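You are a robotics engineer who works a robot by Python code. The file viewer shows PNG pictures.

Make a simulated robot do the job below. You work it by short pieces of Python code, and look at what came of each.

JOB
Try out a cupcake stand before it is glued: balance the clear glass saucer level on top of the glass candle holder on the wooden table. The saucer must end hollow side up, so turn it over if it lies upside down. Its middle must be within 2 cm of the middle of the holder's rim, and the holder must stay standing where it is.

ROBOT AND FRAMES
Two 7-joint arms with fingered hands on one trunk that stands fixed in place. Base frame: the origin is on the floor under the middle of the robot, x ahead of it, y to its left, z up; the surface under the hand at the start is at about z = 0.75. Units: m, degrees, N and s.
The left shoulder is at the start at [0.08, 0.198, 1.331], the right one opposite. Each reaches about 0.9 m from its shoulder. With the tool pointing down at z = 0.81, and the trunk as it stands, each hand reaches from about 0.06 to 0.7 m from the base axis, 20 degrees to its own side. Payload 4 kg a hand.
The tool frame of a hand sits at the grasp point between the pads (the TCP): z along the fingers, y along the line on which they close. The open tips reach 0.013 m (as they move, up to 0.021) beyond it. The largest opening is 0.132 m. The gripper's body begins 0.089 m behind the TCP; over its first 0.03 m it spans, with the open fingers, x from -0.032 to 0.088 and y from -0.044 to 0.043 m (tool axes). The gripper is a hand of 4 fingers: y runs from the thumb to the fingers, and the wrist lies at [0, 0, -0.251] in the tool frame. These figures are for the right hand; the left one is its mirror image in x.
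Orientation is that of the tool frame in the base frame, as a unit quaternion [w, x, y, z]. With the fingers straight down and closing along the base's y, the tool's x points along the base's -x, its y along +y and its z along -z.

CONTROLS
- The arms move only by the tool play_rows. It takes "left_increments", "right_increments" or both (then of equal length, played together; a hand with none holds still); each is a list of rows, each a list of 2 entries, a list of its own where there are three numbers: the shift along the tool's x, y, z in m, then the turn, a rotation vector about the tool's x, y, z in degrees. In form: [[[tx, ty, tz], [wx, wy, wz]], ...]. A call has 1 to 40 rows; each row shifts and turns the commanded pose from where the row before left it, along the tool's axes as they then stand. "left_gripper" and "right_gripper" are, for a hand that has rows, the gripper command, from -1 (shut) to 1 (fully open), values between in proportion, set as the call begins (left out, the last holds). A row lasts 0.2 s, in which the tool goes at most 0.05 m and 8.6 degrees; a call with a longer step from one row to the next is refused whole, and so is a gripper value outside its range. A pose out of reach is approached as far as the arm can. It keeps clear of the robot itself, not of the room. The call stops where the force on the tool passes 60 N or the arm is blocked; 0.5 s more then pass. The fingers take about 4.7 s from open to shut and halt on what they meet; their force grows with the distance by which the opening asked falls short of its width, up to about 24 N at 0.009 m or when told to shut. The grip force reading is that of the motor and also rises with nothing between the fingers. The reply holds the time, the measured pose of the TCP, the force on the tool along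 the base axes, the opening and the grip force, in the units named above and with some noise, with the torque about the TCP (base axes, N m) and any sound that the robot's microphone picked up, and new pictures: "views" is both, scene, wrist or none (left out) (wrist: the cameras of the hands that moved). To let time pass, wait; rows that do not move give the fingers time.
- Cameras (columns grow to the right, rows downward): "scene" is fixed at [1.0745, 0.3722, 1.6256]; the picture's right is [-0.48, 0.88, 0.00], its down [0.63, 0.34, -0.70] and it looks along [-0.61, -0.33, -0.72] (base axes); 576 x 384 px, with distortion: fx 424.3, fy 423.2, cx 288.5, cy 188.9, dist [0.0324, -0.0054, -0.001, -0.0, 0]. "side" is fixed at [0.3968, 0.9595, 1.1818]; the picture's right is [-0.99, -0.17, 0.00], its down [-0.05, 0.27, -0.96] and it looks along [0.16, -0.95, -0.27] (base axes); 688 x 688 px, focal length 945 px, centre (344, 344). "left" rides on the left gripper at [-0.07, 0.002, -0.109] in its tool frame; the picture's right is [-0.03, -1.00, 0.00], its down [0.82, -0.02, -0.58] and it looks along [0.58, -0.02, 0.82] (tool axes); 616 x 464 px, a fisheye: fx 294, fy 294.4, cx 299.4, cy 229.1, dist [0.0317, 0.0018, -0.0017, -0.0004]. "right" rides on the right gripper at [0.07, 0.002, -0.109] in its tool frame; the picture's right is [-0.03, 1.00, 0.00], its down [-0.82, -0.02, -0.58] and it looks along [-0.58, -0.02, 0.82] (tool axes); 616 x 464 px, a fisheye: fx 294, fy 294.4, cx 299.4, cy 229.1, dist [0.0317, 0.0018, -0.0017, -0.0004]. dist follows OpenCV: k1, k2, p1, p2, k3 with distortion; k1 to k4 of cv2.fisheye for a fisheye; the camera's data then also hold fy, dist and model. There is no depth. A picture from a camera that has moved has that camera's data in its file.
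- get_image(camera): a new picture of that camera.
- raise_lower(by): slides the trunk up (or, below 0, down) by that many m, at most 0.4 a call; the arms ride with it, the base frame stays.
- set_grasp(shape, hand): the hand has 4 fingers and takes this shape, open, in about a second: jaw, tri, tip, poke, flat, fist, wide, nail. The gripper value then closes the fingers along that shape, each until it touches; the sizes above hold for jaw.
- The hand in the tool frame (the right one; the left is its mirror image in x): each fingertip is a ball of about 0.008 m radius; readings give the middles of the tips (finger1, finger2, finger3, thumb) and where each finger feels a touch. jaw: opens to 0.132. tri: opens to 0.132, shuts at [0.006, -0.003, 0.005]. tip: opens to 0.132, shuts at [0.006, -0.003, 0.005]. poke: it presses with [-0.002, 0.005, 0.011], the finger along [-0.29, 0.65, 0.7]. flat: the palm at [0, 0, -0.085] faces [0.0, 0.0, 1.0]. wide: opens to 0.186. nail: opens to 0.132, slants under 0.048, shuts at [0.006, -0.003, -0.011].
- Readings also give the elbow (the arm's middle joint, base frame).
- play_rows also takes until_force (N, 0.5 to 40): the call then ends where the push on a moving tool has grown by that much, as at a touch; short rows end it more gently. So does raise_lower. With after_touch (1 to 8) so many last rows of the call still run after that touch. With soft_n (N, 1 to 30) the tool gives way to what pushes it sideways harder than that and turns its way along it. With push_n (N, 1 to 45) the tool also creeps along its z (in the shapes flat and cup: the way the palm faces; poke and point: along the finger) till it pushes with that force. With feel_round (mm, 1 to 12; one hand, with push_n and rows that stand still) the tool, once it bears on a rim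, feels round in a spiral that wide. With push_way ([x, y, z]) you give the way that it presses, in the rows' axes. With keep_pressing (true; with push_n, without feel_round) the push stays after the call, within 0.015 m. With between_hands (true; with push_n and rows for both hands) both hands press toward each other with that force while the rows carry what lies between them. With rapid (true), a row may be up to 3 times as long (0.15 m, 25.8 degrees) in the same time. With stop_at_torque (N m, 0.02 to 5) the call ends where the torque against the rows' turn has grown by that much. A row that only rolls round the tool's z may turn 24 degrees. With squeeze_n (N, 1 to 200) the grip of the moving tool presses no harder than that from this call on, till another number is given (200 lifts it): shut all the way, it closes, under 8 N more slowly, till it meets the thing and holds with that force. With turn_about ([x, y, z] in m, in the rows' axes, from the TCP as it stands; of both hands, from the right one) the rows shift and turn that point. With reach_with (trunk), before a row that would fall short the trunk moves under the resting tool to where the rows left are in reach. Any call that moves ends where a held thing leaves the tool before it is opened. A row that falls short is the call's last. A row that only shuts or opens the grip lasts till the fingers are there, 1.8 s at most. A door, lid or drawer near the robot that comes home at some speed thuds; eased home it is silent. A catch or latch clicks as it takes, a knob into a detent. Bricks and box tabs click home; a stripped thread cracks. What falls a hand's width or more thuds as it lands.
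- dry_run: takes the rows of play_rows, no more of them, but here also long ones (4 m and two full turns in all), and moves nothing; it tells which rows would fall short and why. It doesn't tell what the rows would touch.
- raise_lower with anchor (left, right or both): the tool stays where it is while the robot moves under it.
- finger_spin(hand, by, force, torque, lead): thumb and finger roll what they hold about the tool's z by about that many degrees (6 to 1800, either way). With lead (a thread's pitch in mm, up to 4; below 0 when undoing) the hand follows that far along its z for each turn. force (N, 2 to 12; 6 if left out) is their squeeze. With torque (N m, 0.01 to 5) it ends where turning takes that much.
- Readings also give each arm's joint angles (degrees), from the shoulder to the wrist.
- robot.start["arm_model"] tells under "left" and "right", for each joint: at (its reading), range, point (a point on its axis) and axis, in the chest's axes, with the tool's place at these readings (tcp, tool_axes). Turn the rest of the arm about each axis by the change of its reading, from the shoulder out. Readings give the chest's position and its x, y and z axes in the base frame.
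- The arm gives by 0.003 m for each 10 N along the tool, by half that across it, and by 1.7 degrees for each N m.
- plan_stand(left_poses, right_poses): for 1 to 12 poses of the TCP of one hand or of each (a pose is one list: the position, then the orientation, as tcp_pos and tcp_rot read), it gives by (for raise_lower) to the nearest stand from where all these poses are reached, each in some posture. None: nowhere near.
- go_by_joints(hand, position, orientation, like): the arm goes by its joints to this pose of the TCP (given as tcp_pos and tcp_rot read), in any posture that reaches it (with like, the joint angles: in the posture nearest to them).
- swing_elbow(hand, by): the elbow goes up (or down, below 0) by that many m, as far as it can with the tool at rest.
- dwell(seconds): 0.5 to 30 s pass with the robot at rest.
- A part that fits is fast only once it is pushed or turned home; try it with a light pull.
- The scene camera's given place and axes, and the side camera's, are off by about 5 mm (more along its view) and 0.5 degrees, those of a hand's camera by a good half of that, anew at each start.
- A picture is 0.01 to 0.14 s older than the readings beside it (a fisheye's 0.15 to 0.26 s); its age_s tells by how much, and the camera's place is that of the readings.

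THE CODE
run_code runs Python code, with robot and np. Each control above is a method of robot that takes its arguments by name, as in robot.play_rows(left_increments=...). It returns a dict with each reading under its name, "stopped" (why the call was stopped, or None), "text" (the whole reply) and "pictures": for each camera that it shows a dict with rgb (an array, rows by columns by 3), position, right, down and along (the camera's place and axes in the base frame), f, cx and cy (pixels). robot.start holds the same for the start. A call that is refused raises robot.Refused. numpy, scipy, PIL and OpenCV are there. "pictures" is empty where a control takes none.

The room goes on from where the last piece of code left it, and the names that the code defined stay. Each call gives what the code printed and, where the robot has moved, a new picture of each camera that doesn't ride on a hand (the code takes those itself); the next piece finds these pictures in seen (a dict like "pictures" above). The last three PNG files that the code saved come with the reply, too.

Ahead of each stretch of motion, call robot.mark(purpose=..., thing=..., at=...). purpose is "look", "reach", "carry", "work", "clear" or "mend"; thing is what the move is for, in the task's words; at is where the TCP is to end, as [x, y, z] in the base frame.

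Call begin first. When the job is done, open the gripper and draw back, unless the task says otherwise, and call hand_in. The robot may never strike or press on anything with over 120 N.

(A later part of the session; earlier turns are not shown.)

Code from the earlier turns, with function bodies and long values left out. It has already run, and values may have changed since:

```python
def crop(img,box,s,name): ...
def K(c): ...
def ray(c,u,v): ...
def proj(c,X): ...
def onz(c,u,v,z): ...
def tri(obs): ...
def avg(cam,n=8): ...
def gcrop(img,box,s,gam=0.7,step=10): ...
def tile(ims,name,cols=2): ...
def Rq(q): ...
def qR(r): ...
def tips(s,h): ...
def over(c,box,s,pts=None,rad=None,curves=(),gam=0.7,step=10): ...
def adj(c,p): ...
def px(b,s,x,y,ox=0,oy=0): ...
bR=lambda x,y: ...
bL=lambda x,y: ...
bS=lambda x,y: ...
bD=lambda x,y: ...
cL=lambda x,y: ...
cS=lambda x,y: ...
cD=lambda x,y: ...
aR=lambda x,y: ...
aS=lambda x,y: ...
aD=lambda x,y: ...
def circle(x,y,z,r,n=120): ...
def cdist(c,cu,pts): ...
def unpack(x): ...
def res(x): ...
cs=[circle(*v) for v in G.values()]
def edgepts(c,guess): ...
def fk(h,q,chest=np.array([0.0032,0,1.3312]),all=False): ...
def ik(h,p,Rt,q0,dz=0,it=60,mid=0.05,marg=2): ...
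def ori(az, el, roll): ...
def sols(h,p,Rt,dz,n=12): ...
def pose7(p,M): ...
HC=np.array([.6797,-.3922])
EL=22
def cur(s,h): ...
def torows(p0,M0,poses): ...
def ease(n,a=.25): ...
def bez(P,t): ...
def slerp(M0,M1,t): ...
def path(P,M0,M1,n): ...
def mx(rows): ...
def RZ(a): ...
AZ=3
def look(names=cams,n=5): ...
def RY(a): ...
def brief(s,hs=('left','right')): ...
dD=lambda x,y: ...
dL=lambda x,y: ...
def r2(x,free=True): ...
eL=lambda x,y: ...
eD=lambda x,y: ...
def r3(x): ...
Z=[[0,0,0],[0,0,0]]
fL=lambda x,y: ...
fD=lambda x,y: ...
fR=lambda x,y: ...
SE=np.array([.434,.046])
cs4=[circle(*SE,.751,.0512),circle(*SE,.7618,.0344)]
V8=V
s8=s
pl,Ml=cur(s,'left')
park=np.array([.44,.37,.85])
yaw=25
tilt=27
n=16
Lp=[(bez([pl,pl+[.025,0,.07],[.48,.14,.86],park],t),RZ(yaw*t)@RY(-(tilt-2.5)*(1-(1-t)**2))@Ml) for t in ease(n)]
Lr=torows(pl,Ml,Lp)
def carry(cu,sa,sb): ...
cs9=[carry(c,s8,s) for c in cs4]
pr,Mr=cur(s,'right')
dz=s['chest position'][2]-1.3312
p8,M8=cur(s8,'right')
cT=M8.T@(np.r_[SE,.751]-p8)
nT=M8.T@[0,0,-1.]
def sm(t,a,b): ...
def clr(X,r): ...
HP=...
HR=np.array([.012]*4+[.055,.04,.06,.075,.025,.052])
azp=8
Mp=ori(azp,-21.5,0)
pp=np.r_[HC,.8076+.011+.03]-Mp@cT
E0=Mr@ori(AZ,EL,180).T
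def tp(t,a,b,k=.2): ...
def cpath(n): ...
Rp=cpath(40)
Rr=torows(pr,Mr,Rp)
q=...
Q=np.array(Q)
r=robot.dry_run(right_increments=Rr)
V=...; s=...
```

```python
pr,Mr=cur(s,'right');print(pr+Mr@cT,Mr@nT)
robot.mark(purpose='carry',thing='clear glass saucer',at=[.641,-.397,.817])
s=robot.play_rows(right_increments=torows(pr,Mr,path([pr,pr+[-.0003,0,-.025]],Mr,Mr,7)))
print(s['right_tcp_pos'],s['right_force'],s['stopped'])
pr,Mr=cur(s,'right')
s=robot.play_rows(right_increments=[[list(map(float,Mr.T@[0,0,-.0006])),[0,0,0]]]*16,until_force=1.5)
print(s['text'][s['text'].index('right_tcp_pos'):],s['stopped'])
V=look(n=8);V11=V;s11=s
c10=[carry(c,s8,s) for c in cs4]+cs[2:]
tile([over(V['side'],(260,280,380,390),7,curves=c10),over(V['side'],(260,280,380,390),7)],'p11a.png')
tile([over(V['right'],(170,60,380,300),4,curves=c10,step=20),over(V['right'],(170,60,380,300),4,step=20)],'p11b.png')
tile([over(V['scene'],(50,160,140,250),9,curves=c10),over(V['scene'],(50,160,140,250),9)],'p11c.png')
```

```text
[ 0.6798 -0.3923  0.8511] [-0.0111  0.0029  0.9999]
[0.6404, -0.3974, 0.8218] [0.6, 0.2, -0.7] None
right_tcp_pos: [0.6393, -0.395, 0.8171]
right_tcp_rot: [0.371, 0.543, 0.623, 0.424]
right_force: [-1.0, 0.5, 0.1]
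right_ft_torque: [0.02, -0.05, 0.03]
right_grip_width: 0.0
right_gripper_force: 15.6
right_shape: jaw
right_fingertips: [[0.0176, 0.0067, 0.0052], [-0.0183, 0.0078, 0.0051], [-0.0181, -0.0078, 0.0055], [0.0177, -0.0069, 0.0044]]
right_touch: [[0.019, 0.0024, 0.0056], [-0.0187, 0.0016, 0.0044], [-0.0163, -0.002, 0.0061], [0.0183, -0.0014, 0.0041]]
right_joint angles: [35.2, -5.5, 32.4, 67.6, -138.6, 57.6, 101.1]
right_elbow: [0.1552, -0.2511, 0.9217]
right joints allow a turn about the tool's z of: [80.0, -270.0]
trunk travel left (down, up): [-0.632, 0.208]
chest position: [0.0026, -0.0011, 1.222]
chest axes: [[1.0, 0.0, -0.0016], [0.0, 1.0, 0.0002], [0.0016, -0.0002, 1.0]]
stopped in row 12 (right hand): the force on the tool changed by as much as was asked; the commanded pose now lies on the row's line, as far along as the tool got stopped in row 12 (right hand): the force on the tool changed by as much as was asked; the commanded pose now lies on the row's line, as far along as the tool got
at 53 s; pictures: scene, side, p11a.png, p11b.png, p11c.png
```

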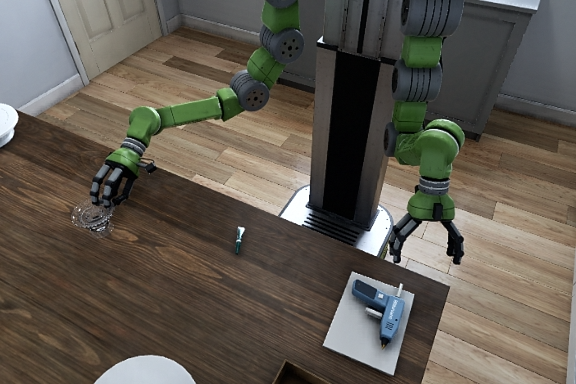

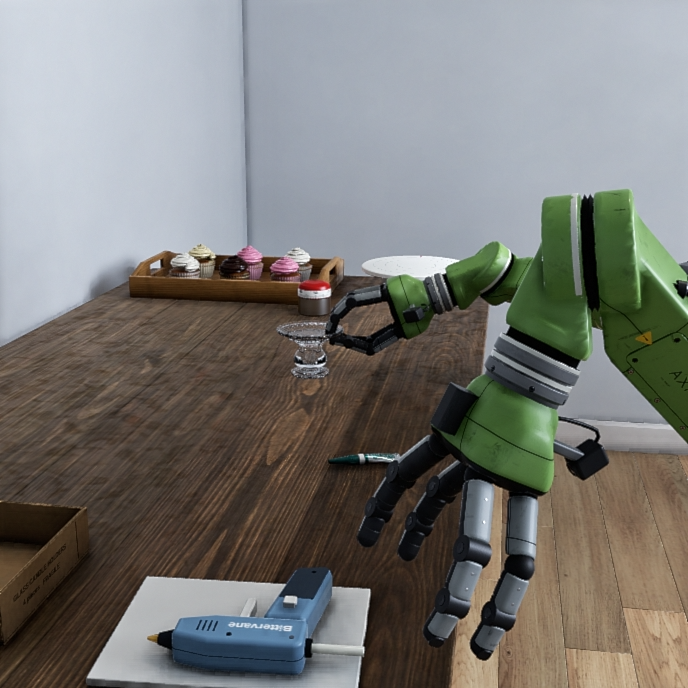

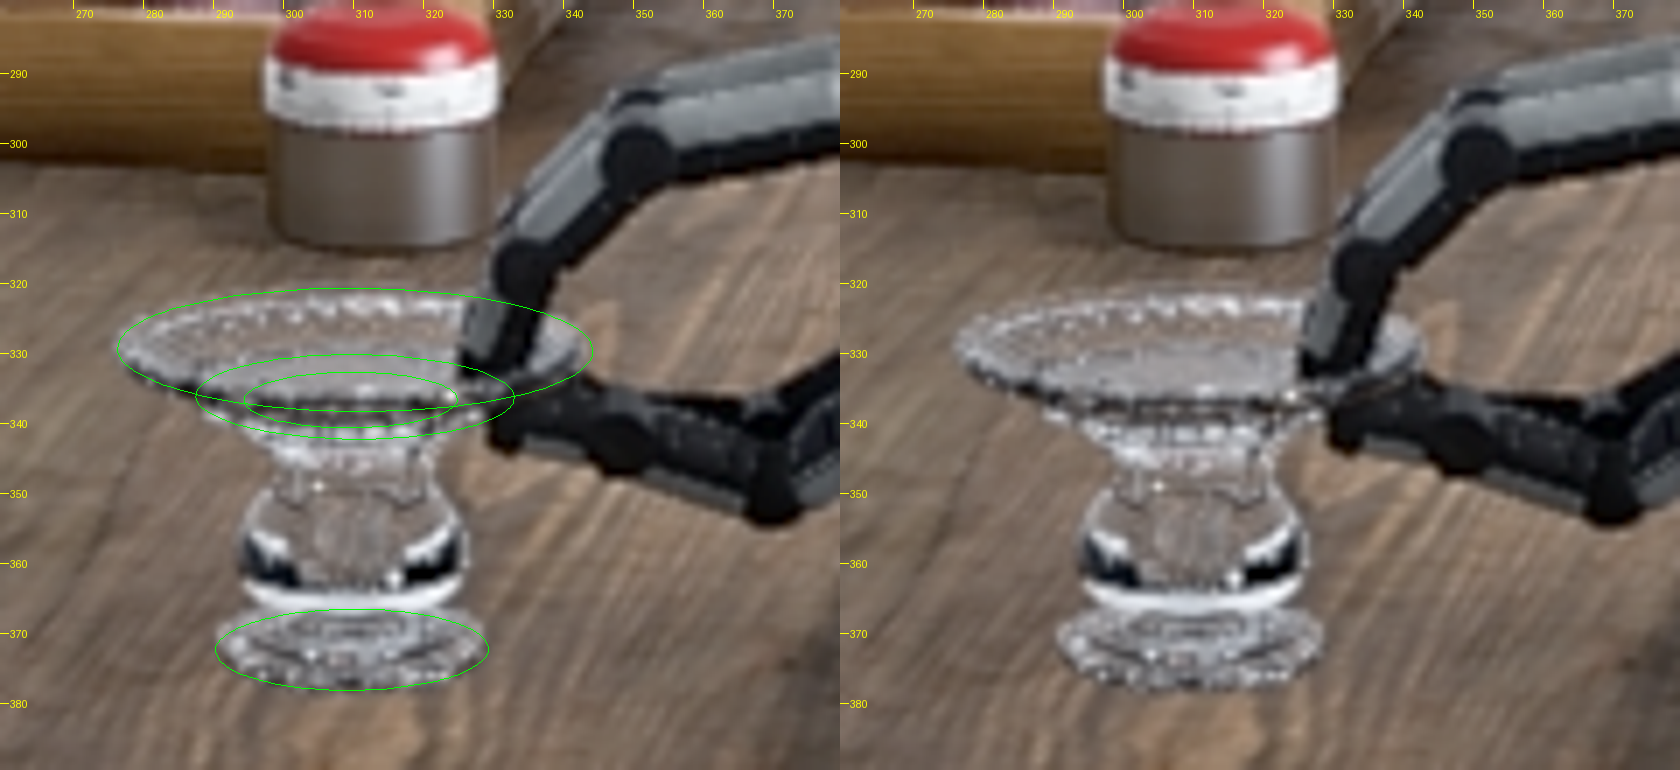

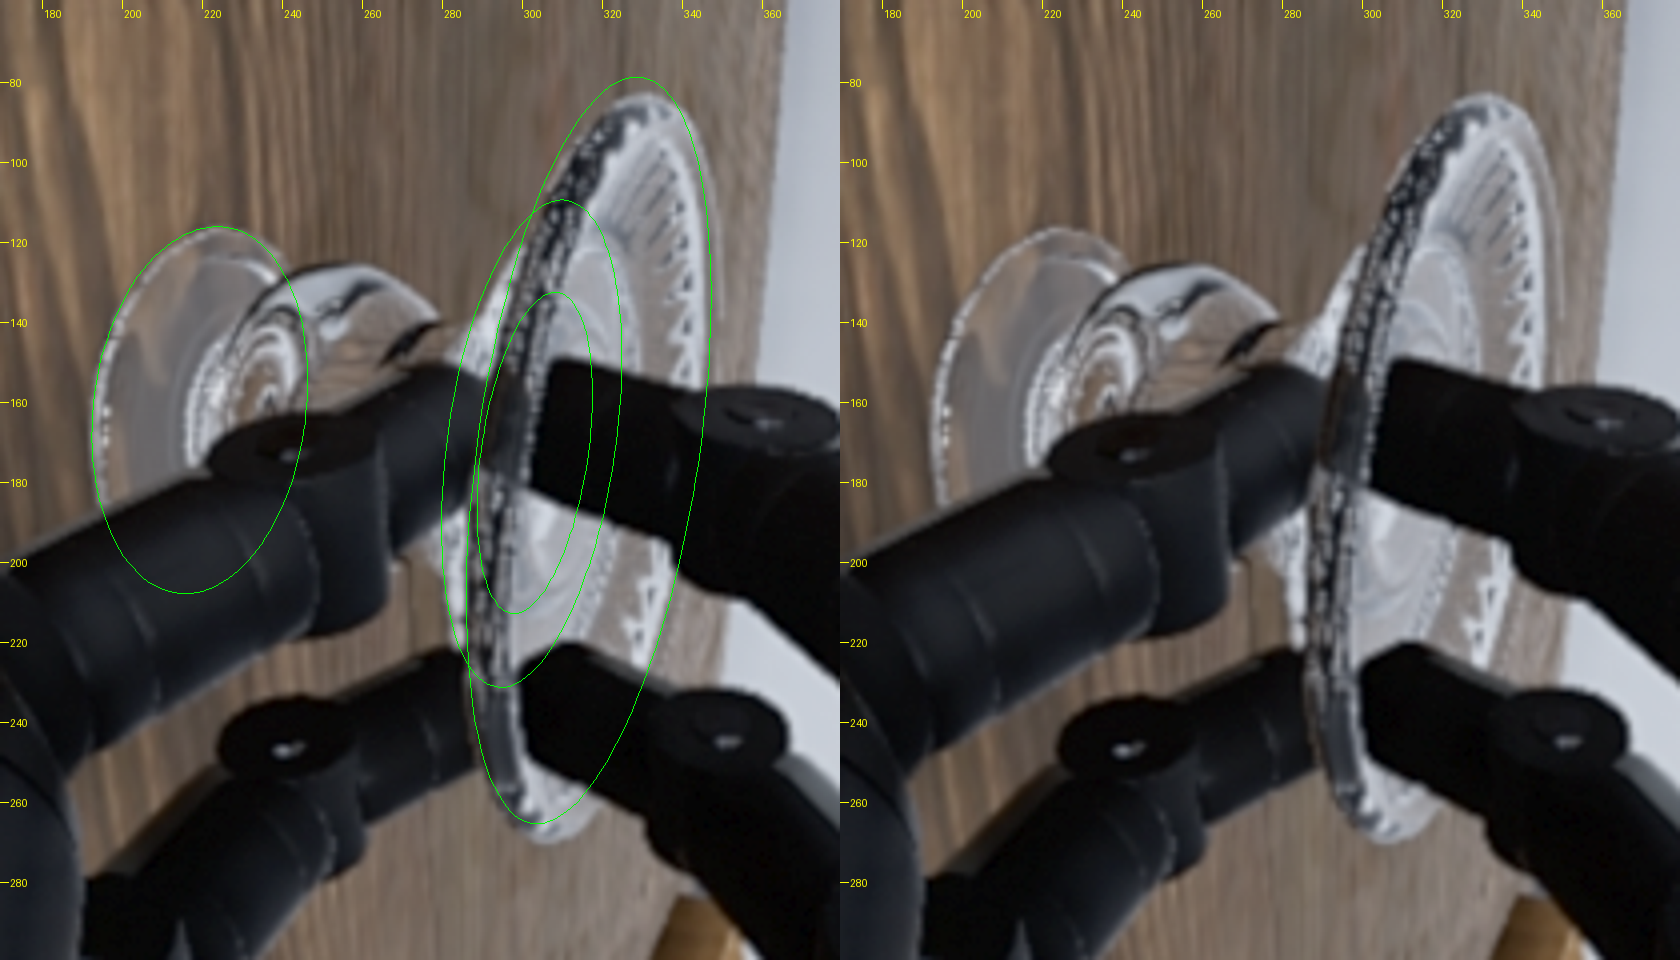

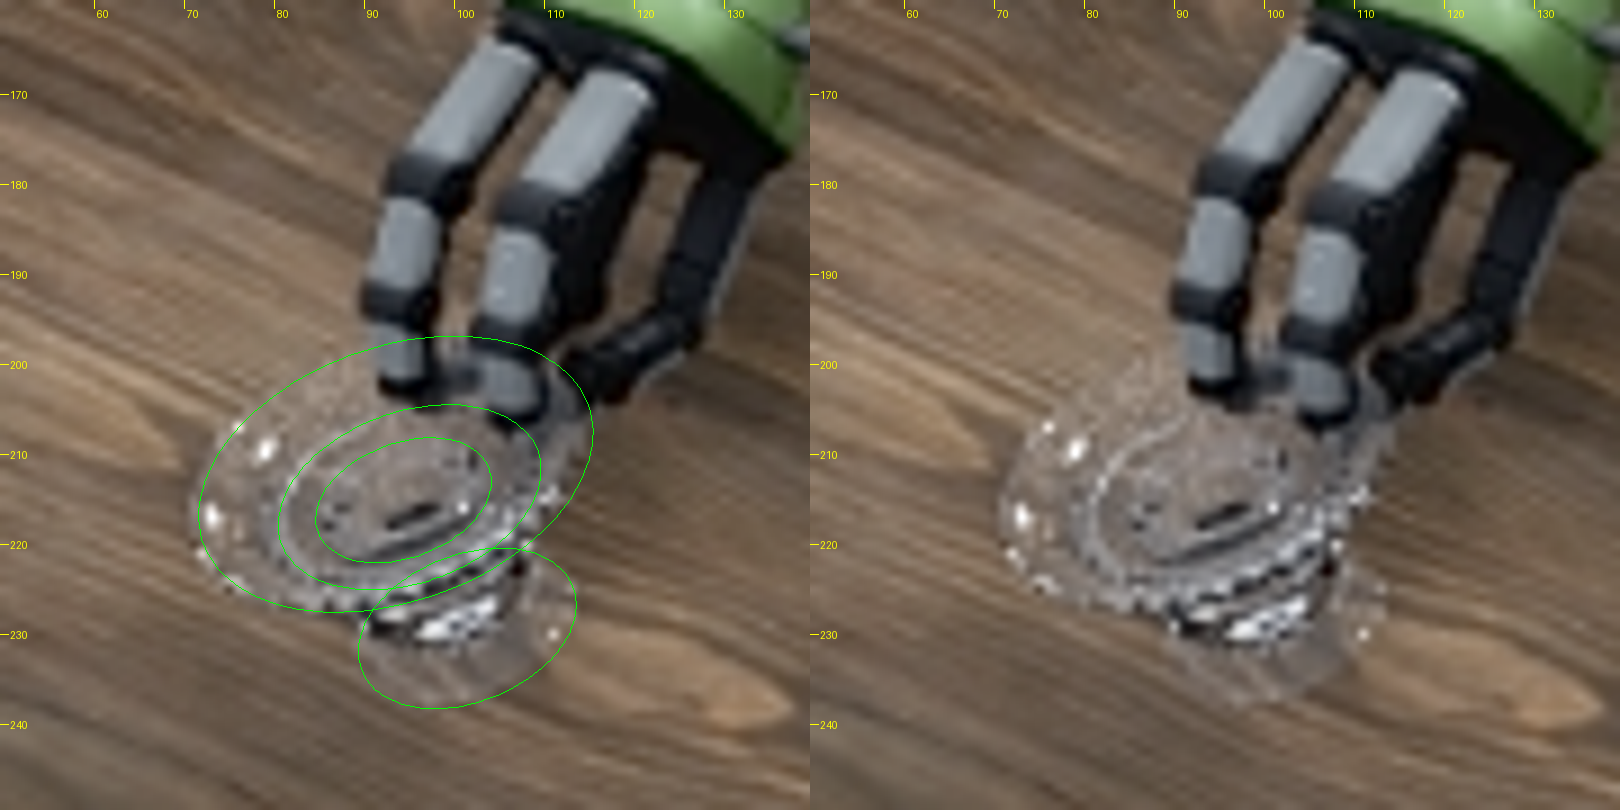

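```python
pr,Mr=cur(s,'right');back=pr-.12*Mr[:,2]
robot.mark(purpose='clear',thing='clear glass saucer',at=list(map(float,back)))
s=robot.play_rows(right_increments=[Z]*2,right_gripper=-.68)
print(s['text'][s['text'].index('right_tcp_pos'):],s['stopped'])
V=look(n=6)
tile([over(V['side'],(260,280,380,390),7,curves=c10),over(V['right'],(170,60,380,300),4,step=20)],'p12a.png')
pr,Mr=cur(s,'right');Rr=torows(pr,Mr,path([pr,back],Mr,Mr,10));print(robot.dry_run(right_increments=Rr)['text'])
```

```text
right_tcp_pos: [0.6394, -0.395, 0.8171]
right_tcp_rot: [0.371, 0.543, 0.623, 0.424]
right_force: [-0.3, -0.2, -0.1]
right_mean force: [0.06, -0.16, 0.21]
right_ft_torque: [0.04, 0.01, 0.02]
right_grip_width: 0.0209
right_gripper_force: 0.0
right_shape: jaw
right_fingertips: [[0.018, 0.0178, 0.0048], [-0.0181, 0.0196, 0.0055], [-0.0181, -0.0177, 0.0049], [0.0186, -0.019, 0.0048]]
right_joint angles: [35.2, -5.5, 32.5, 67.6, -138.7, 57.7, 101.1]
right_elbow: [0.1552, -0.2511, 0.9217]
right joints allow a turn about the tool's z of: [80.0, -270.0]
trunk travel left (down, up): [-0.632, 0.208]
chest position: [0.0027, -0.0011, 1.222]
chest axes: [[1.0, 0.0, -0.0017], [0.0, 1.0, 0.0002], [0.0017, -0.0002, 1.0]] None
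every row is in reach
right fingertips at the last pose, as now bent (base frame): [[0.538, -0.393, 0.876], [0.545, -0.428, 0.877], [0.53, -0.43, 0.843], [0.525, -0.394, 0.843]]
at 54 s; pictures: scene, side, p12a.png
```

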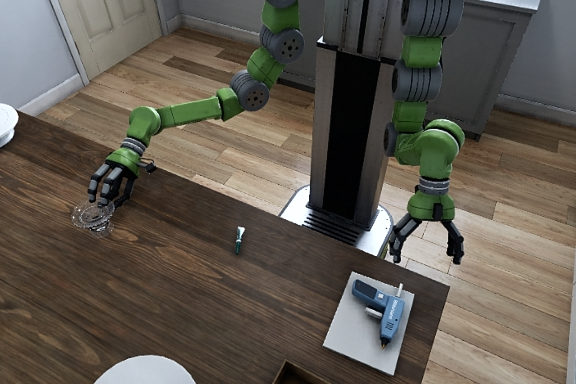

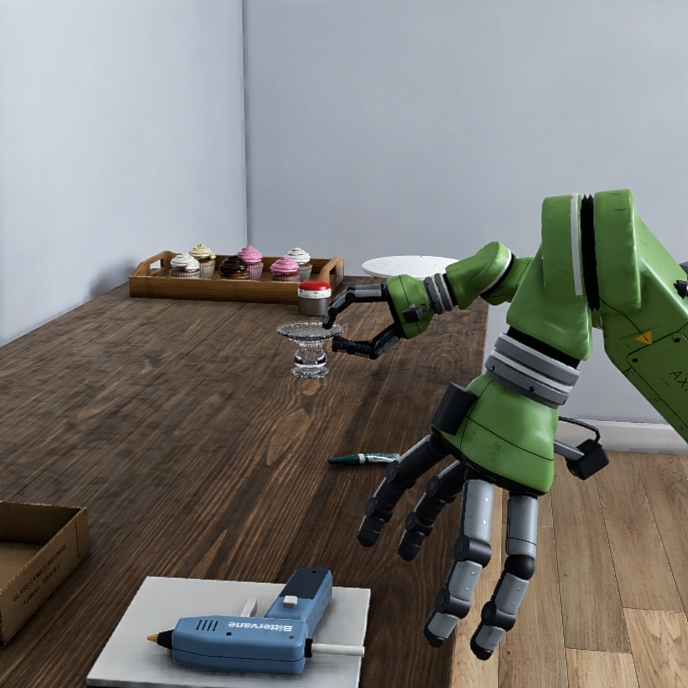

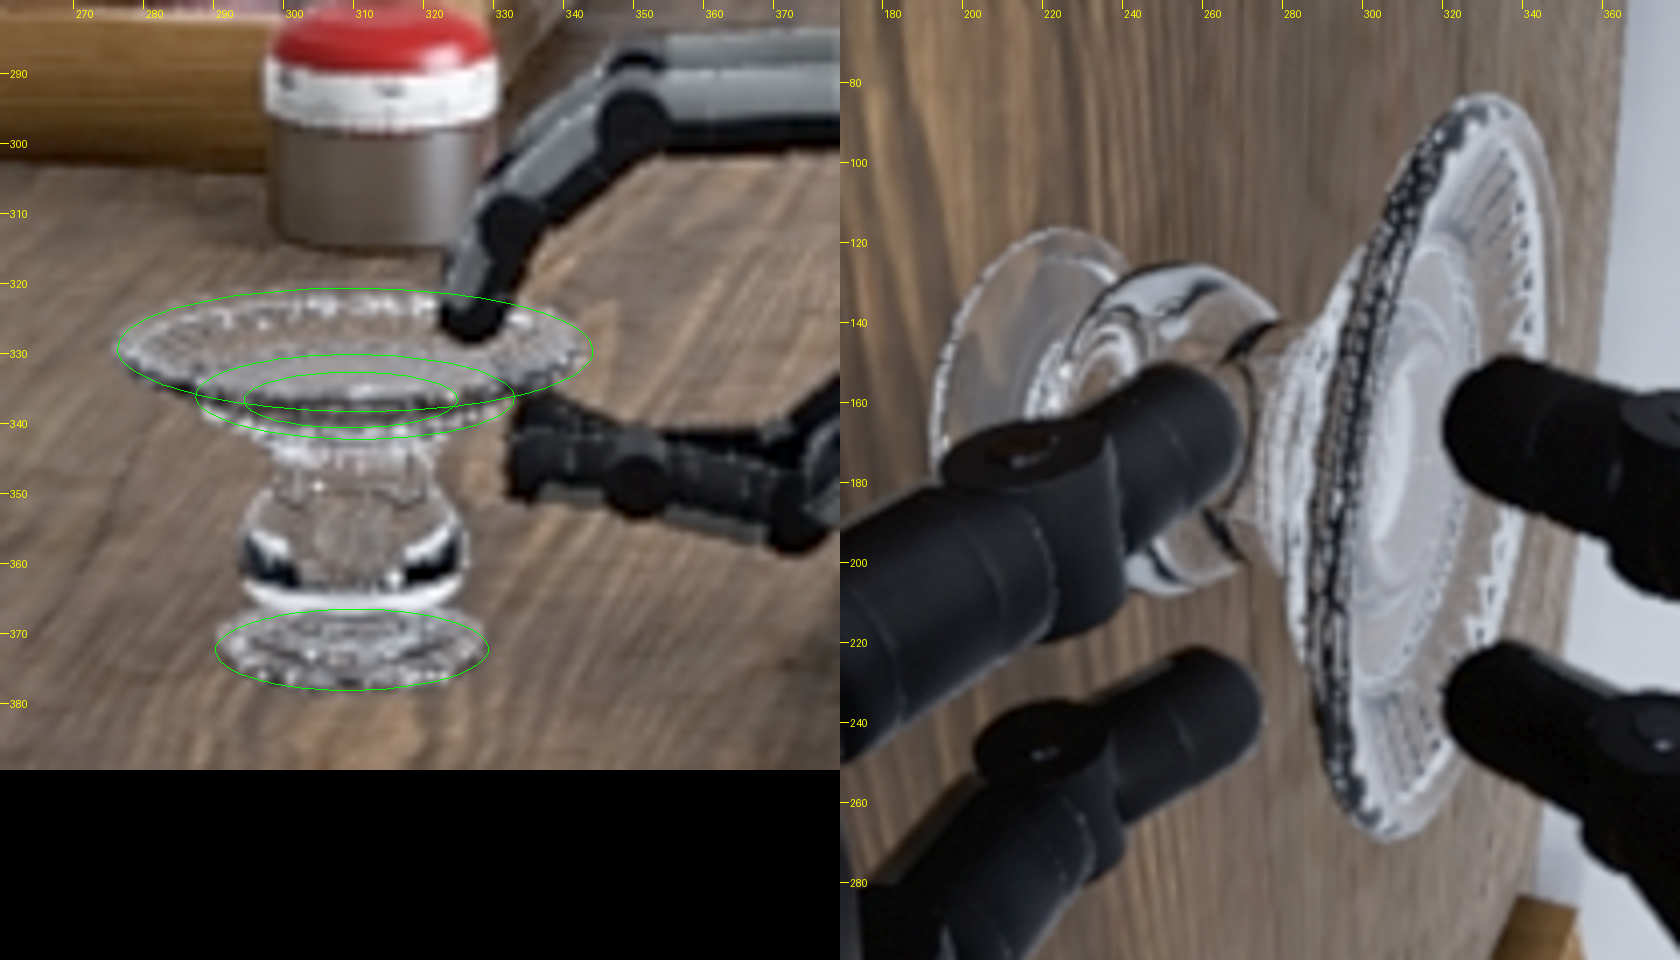

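```python
s=robot.play_rows(right_increments=Rr,right_gripper=0.05)
print(s['text'][s['text'].index('right_tcp_pos'):],s['stopped'])
V=look(n=8);V13=V
cf=[circle(*HC,.8195,.0512)]+cs[2:]
tile([over(V['side'],(260,300,370,390),7,curves=cf),over(V['side'],(260,300,370,390),7)],'p13a.png')
tile([over(V['right'],(220,210,350,340),6,curves=cf),over(V['scene'],(55,175,135,250),10,curves=cf)],'p13b.png')
```

```text
right_tcp_pos: [0.5298, -0.4128, 0.8628]
right_tcp_rot: [0.37, 0.541, 0.624, 0.426]
right_force: [0.2, -0.2, 0.2]
right_ft_torque: [0.01, -0.01, -0.04]
right_grip_width: 0.0685
right_gripper_force: 0.1
right_shape: jaw
right_fingertips: [[0.0184, 0.042, 0.0051], [-0.018, 0.0424, 0.0046], [-0.0173, -0.0424, 0.0057], [0.0198, -0.0425, 0.0052]]
right_joint angles: [48.9, -22.4, 41.1, 84.4, -143.0, 77.6, 94.5]
right_elbow: [0.0944, -0.2145, 0.9188]
right joints allow a turn about the tool's z of: [80.0, -270.0]
trunk travel left (down, up): [-0.632, 0.208]
chest position: [0.0022, 0.0, 1.2236]
chest axes: [[1.0, 0.0, -0.0013], [0.0, 1.0, 0.0001], [0.0013, -0.0001, 1.0]] None
at 57 s; pictures: scene, side, p13a.png, p13b.png
```

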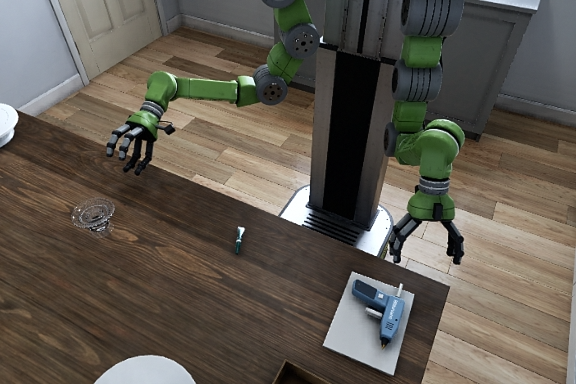

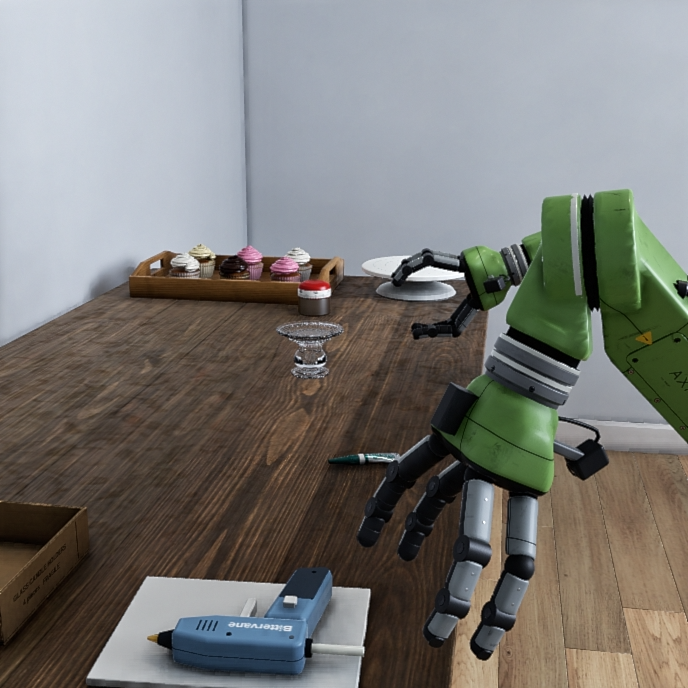

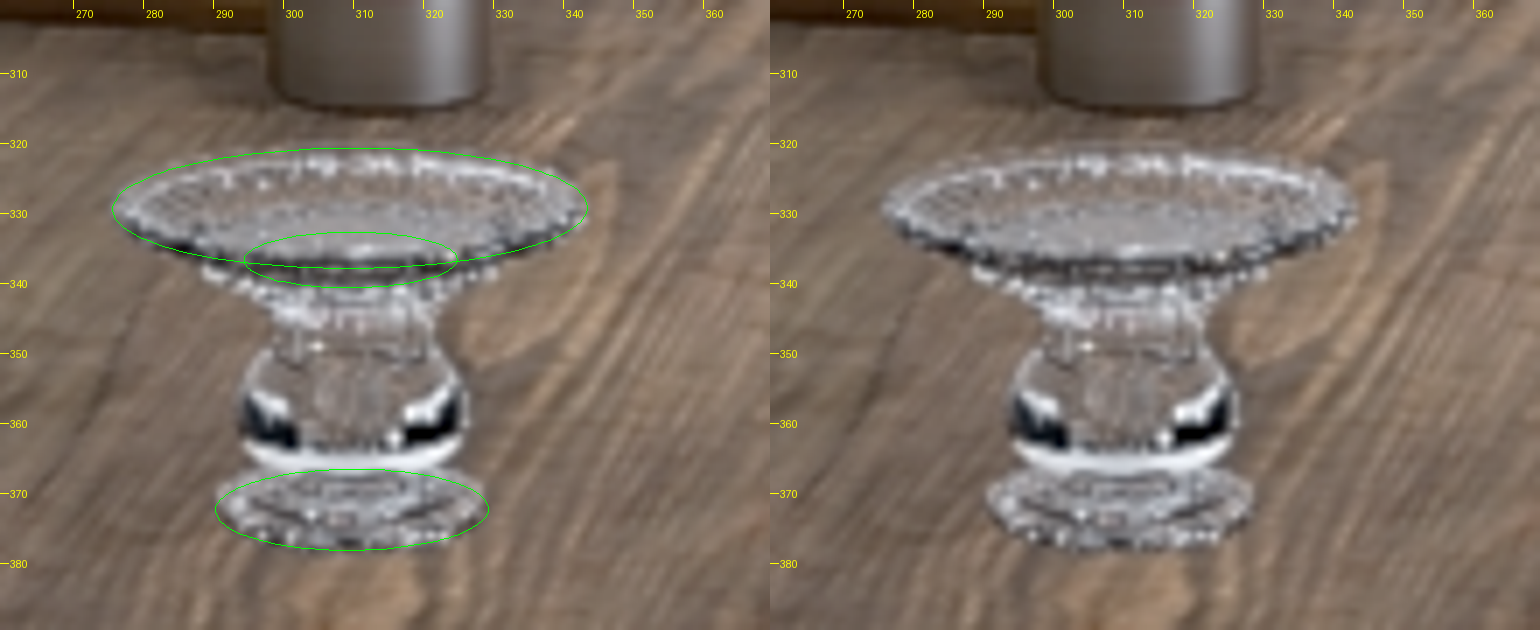

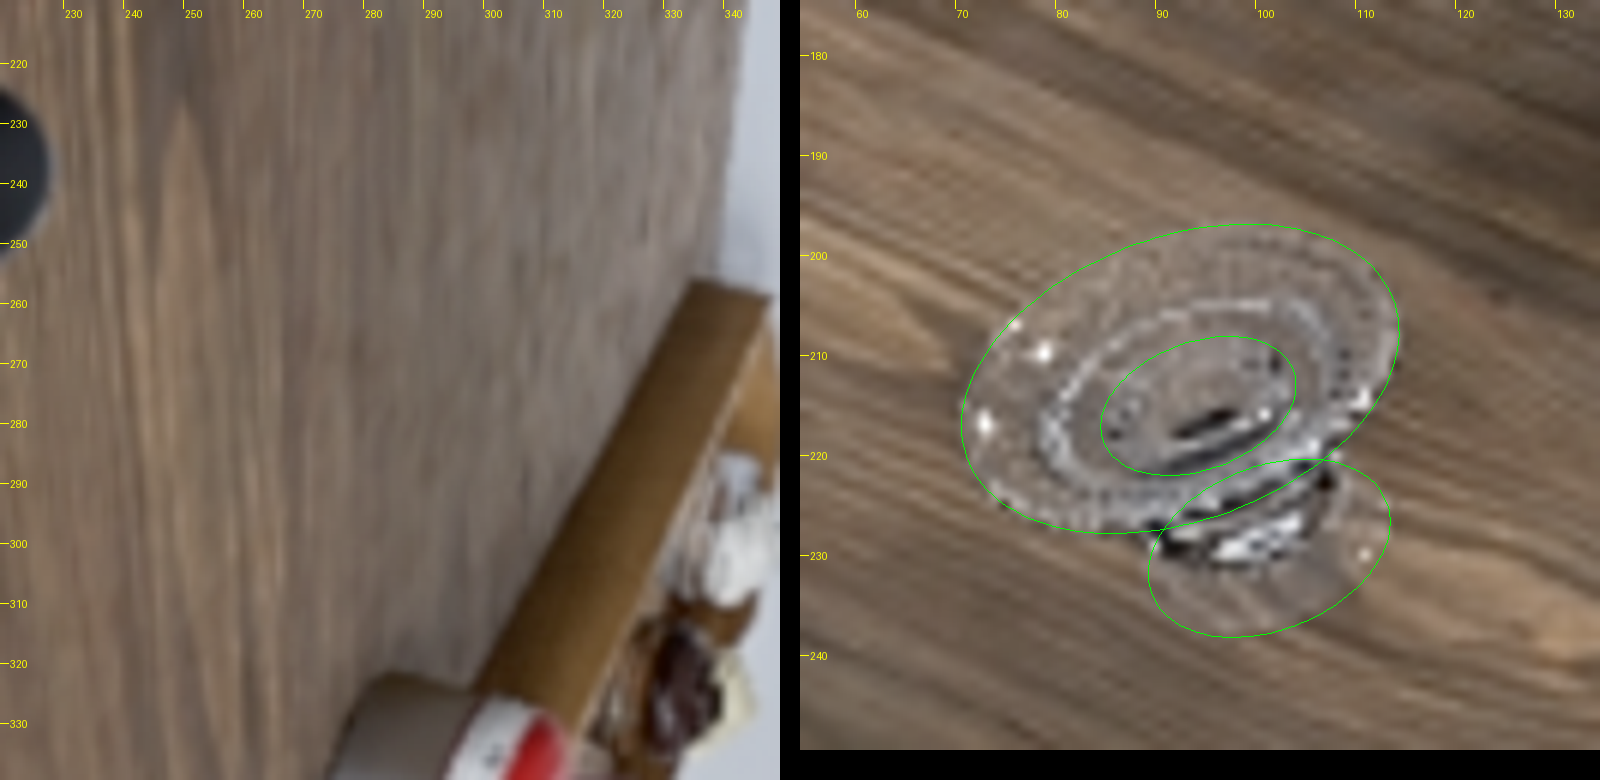

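Request:
hand_in()

```text
Handed in.
```

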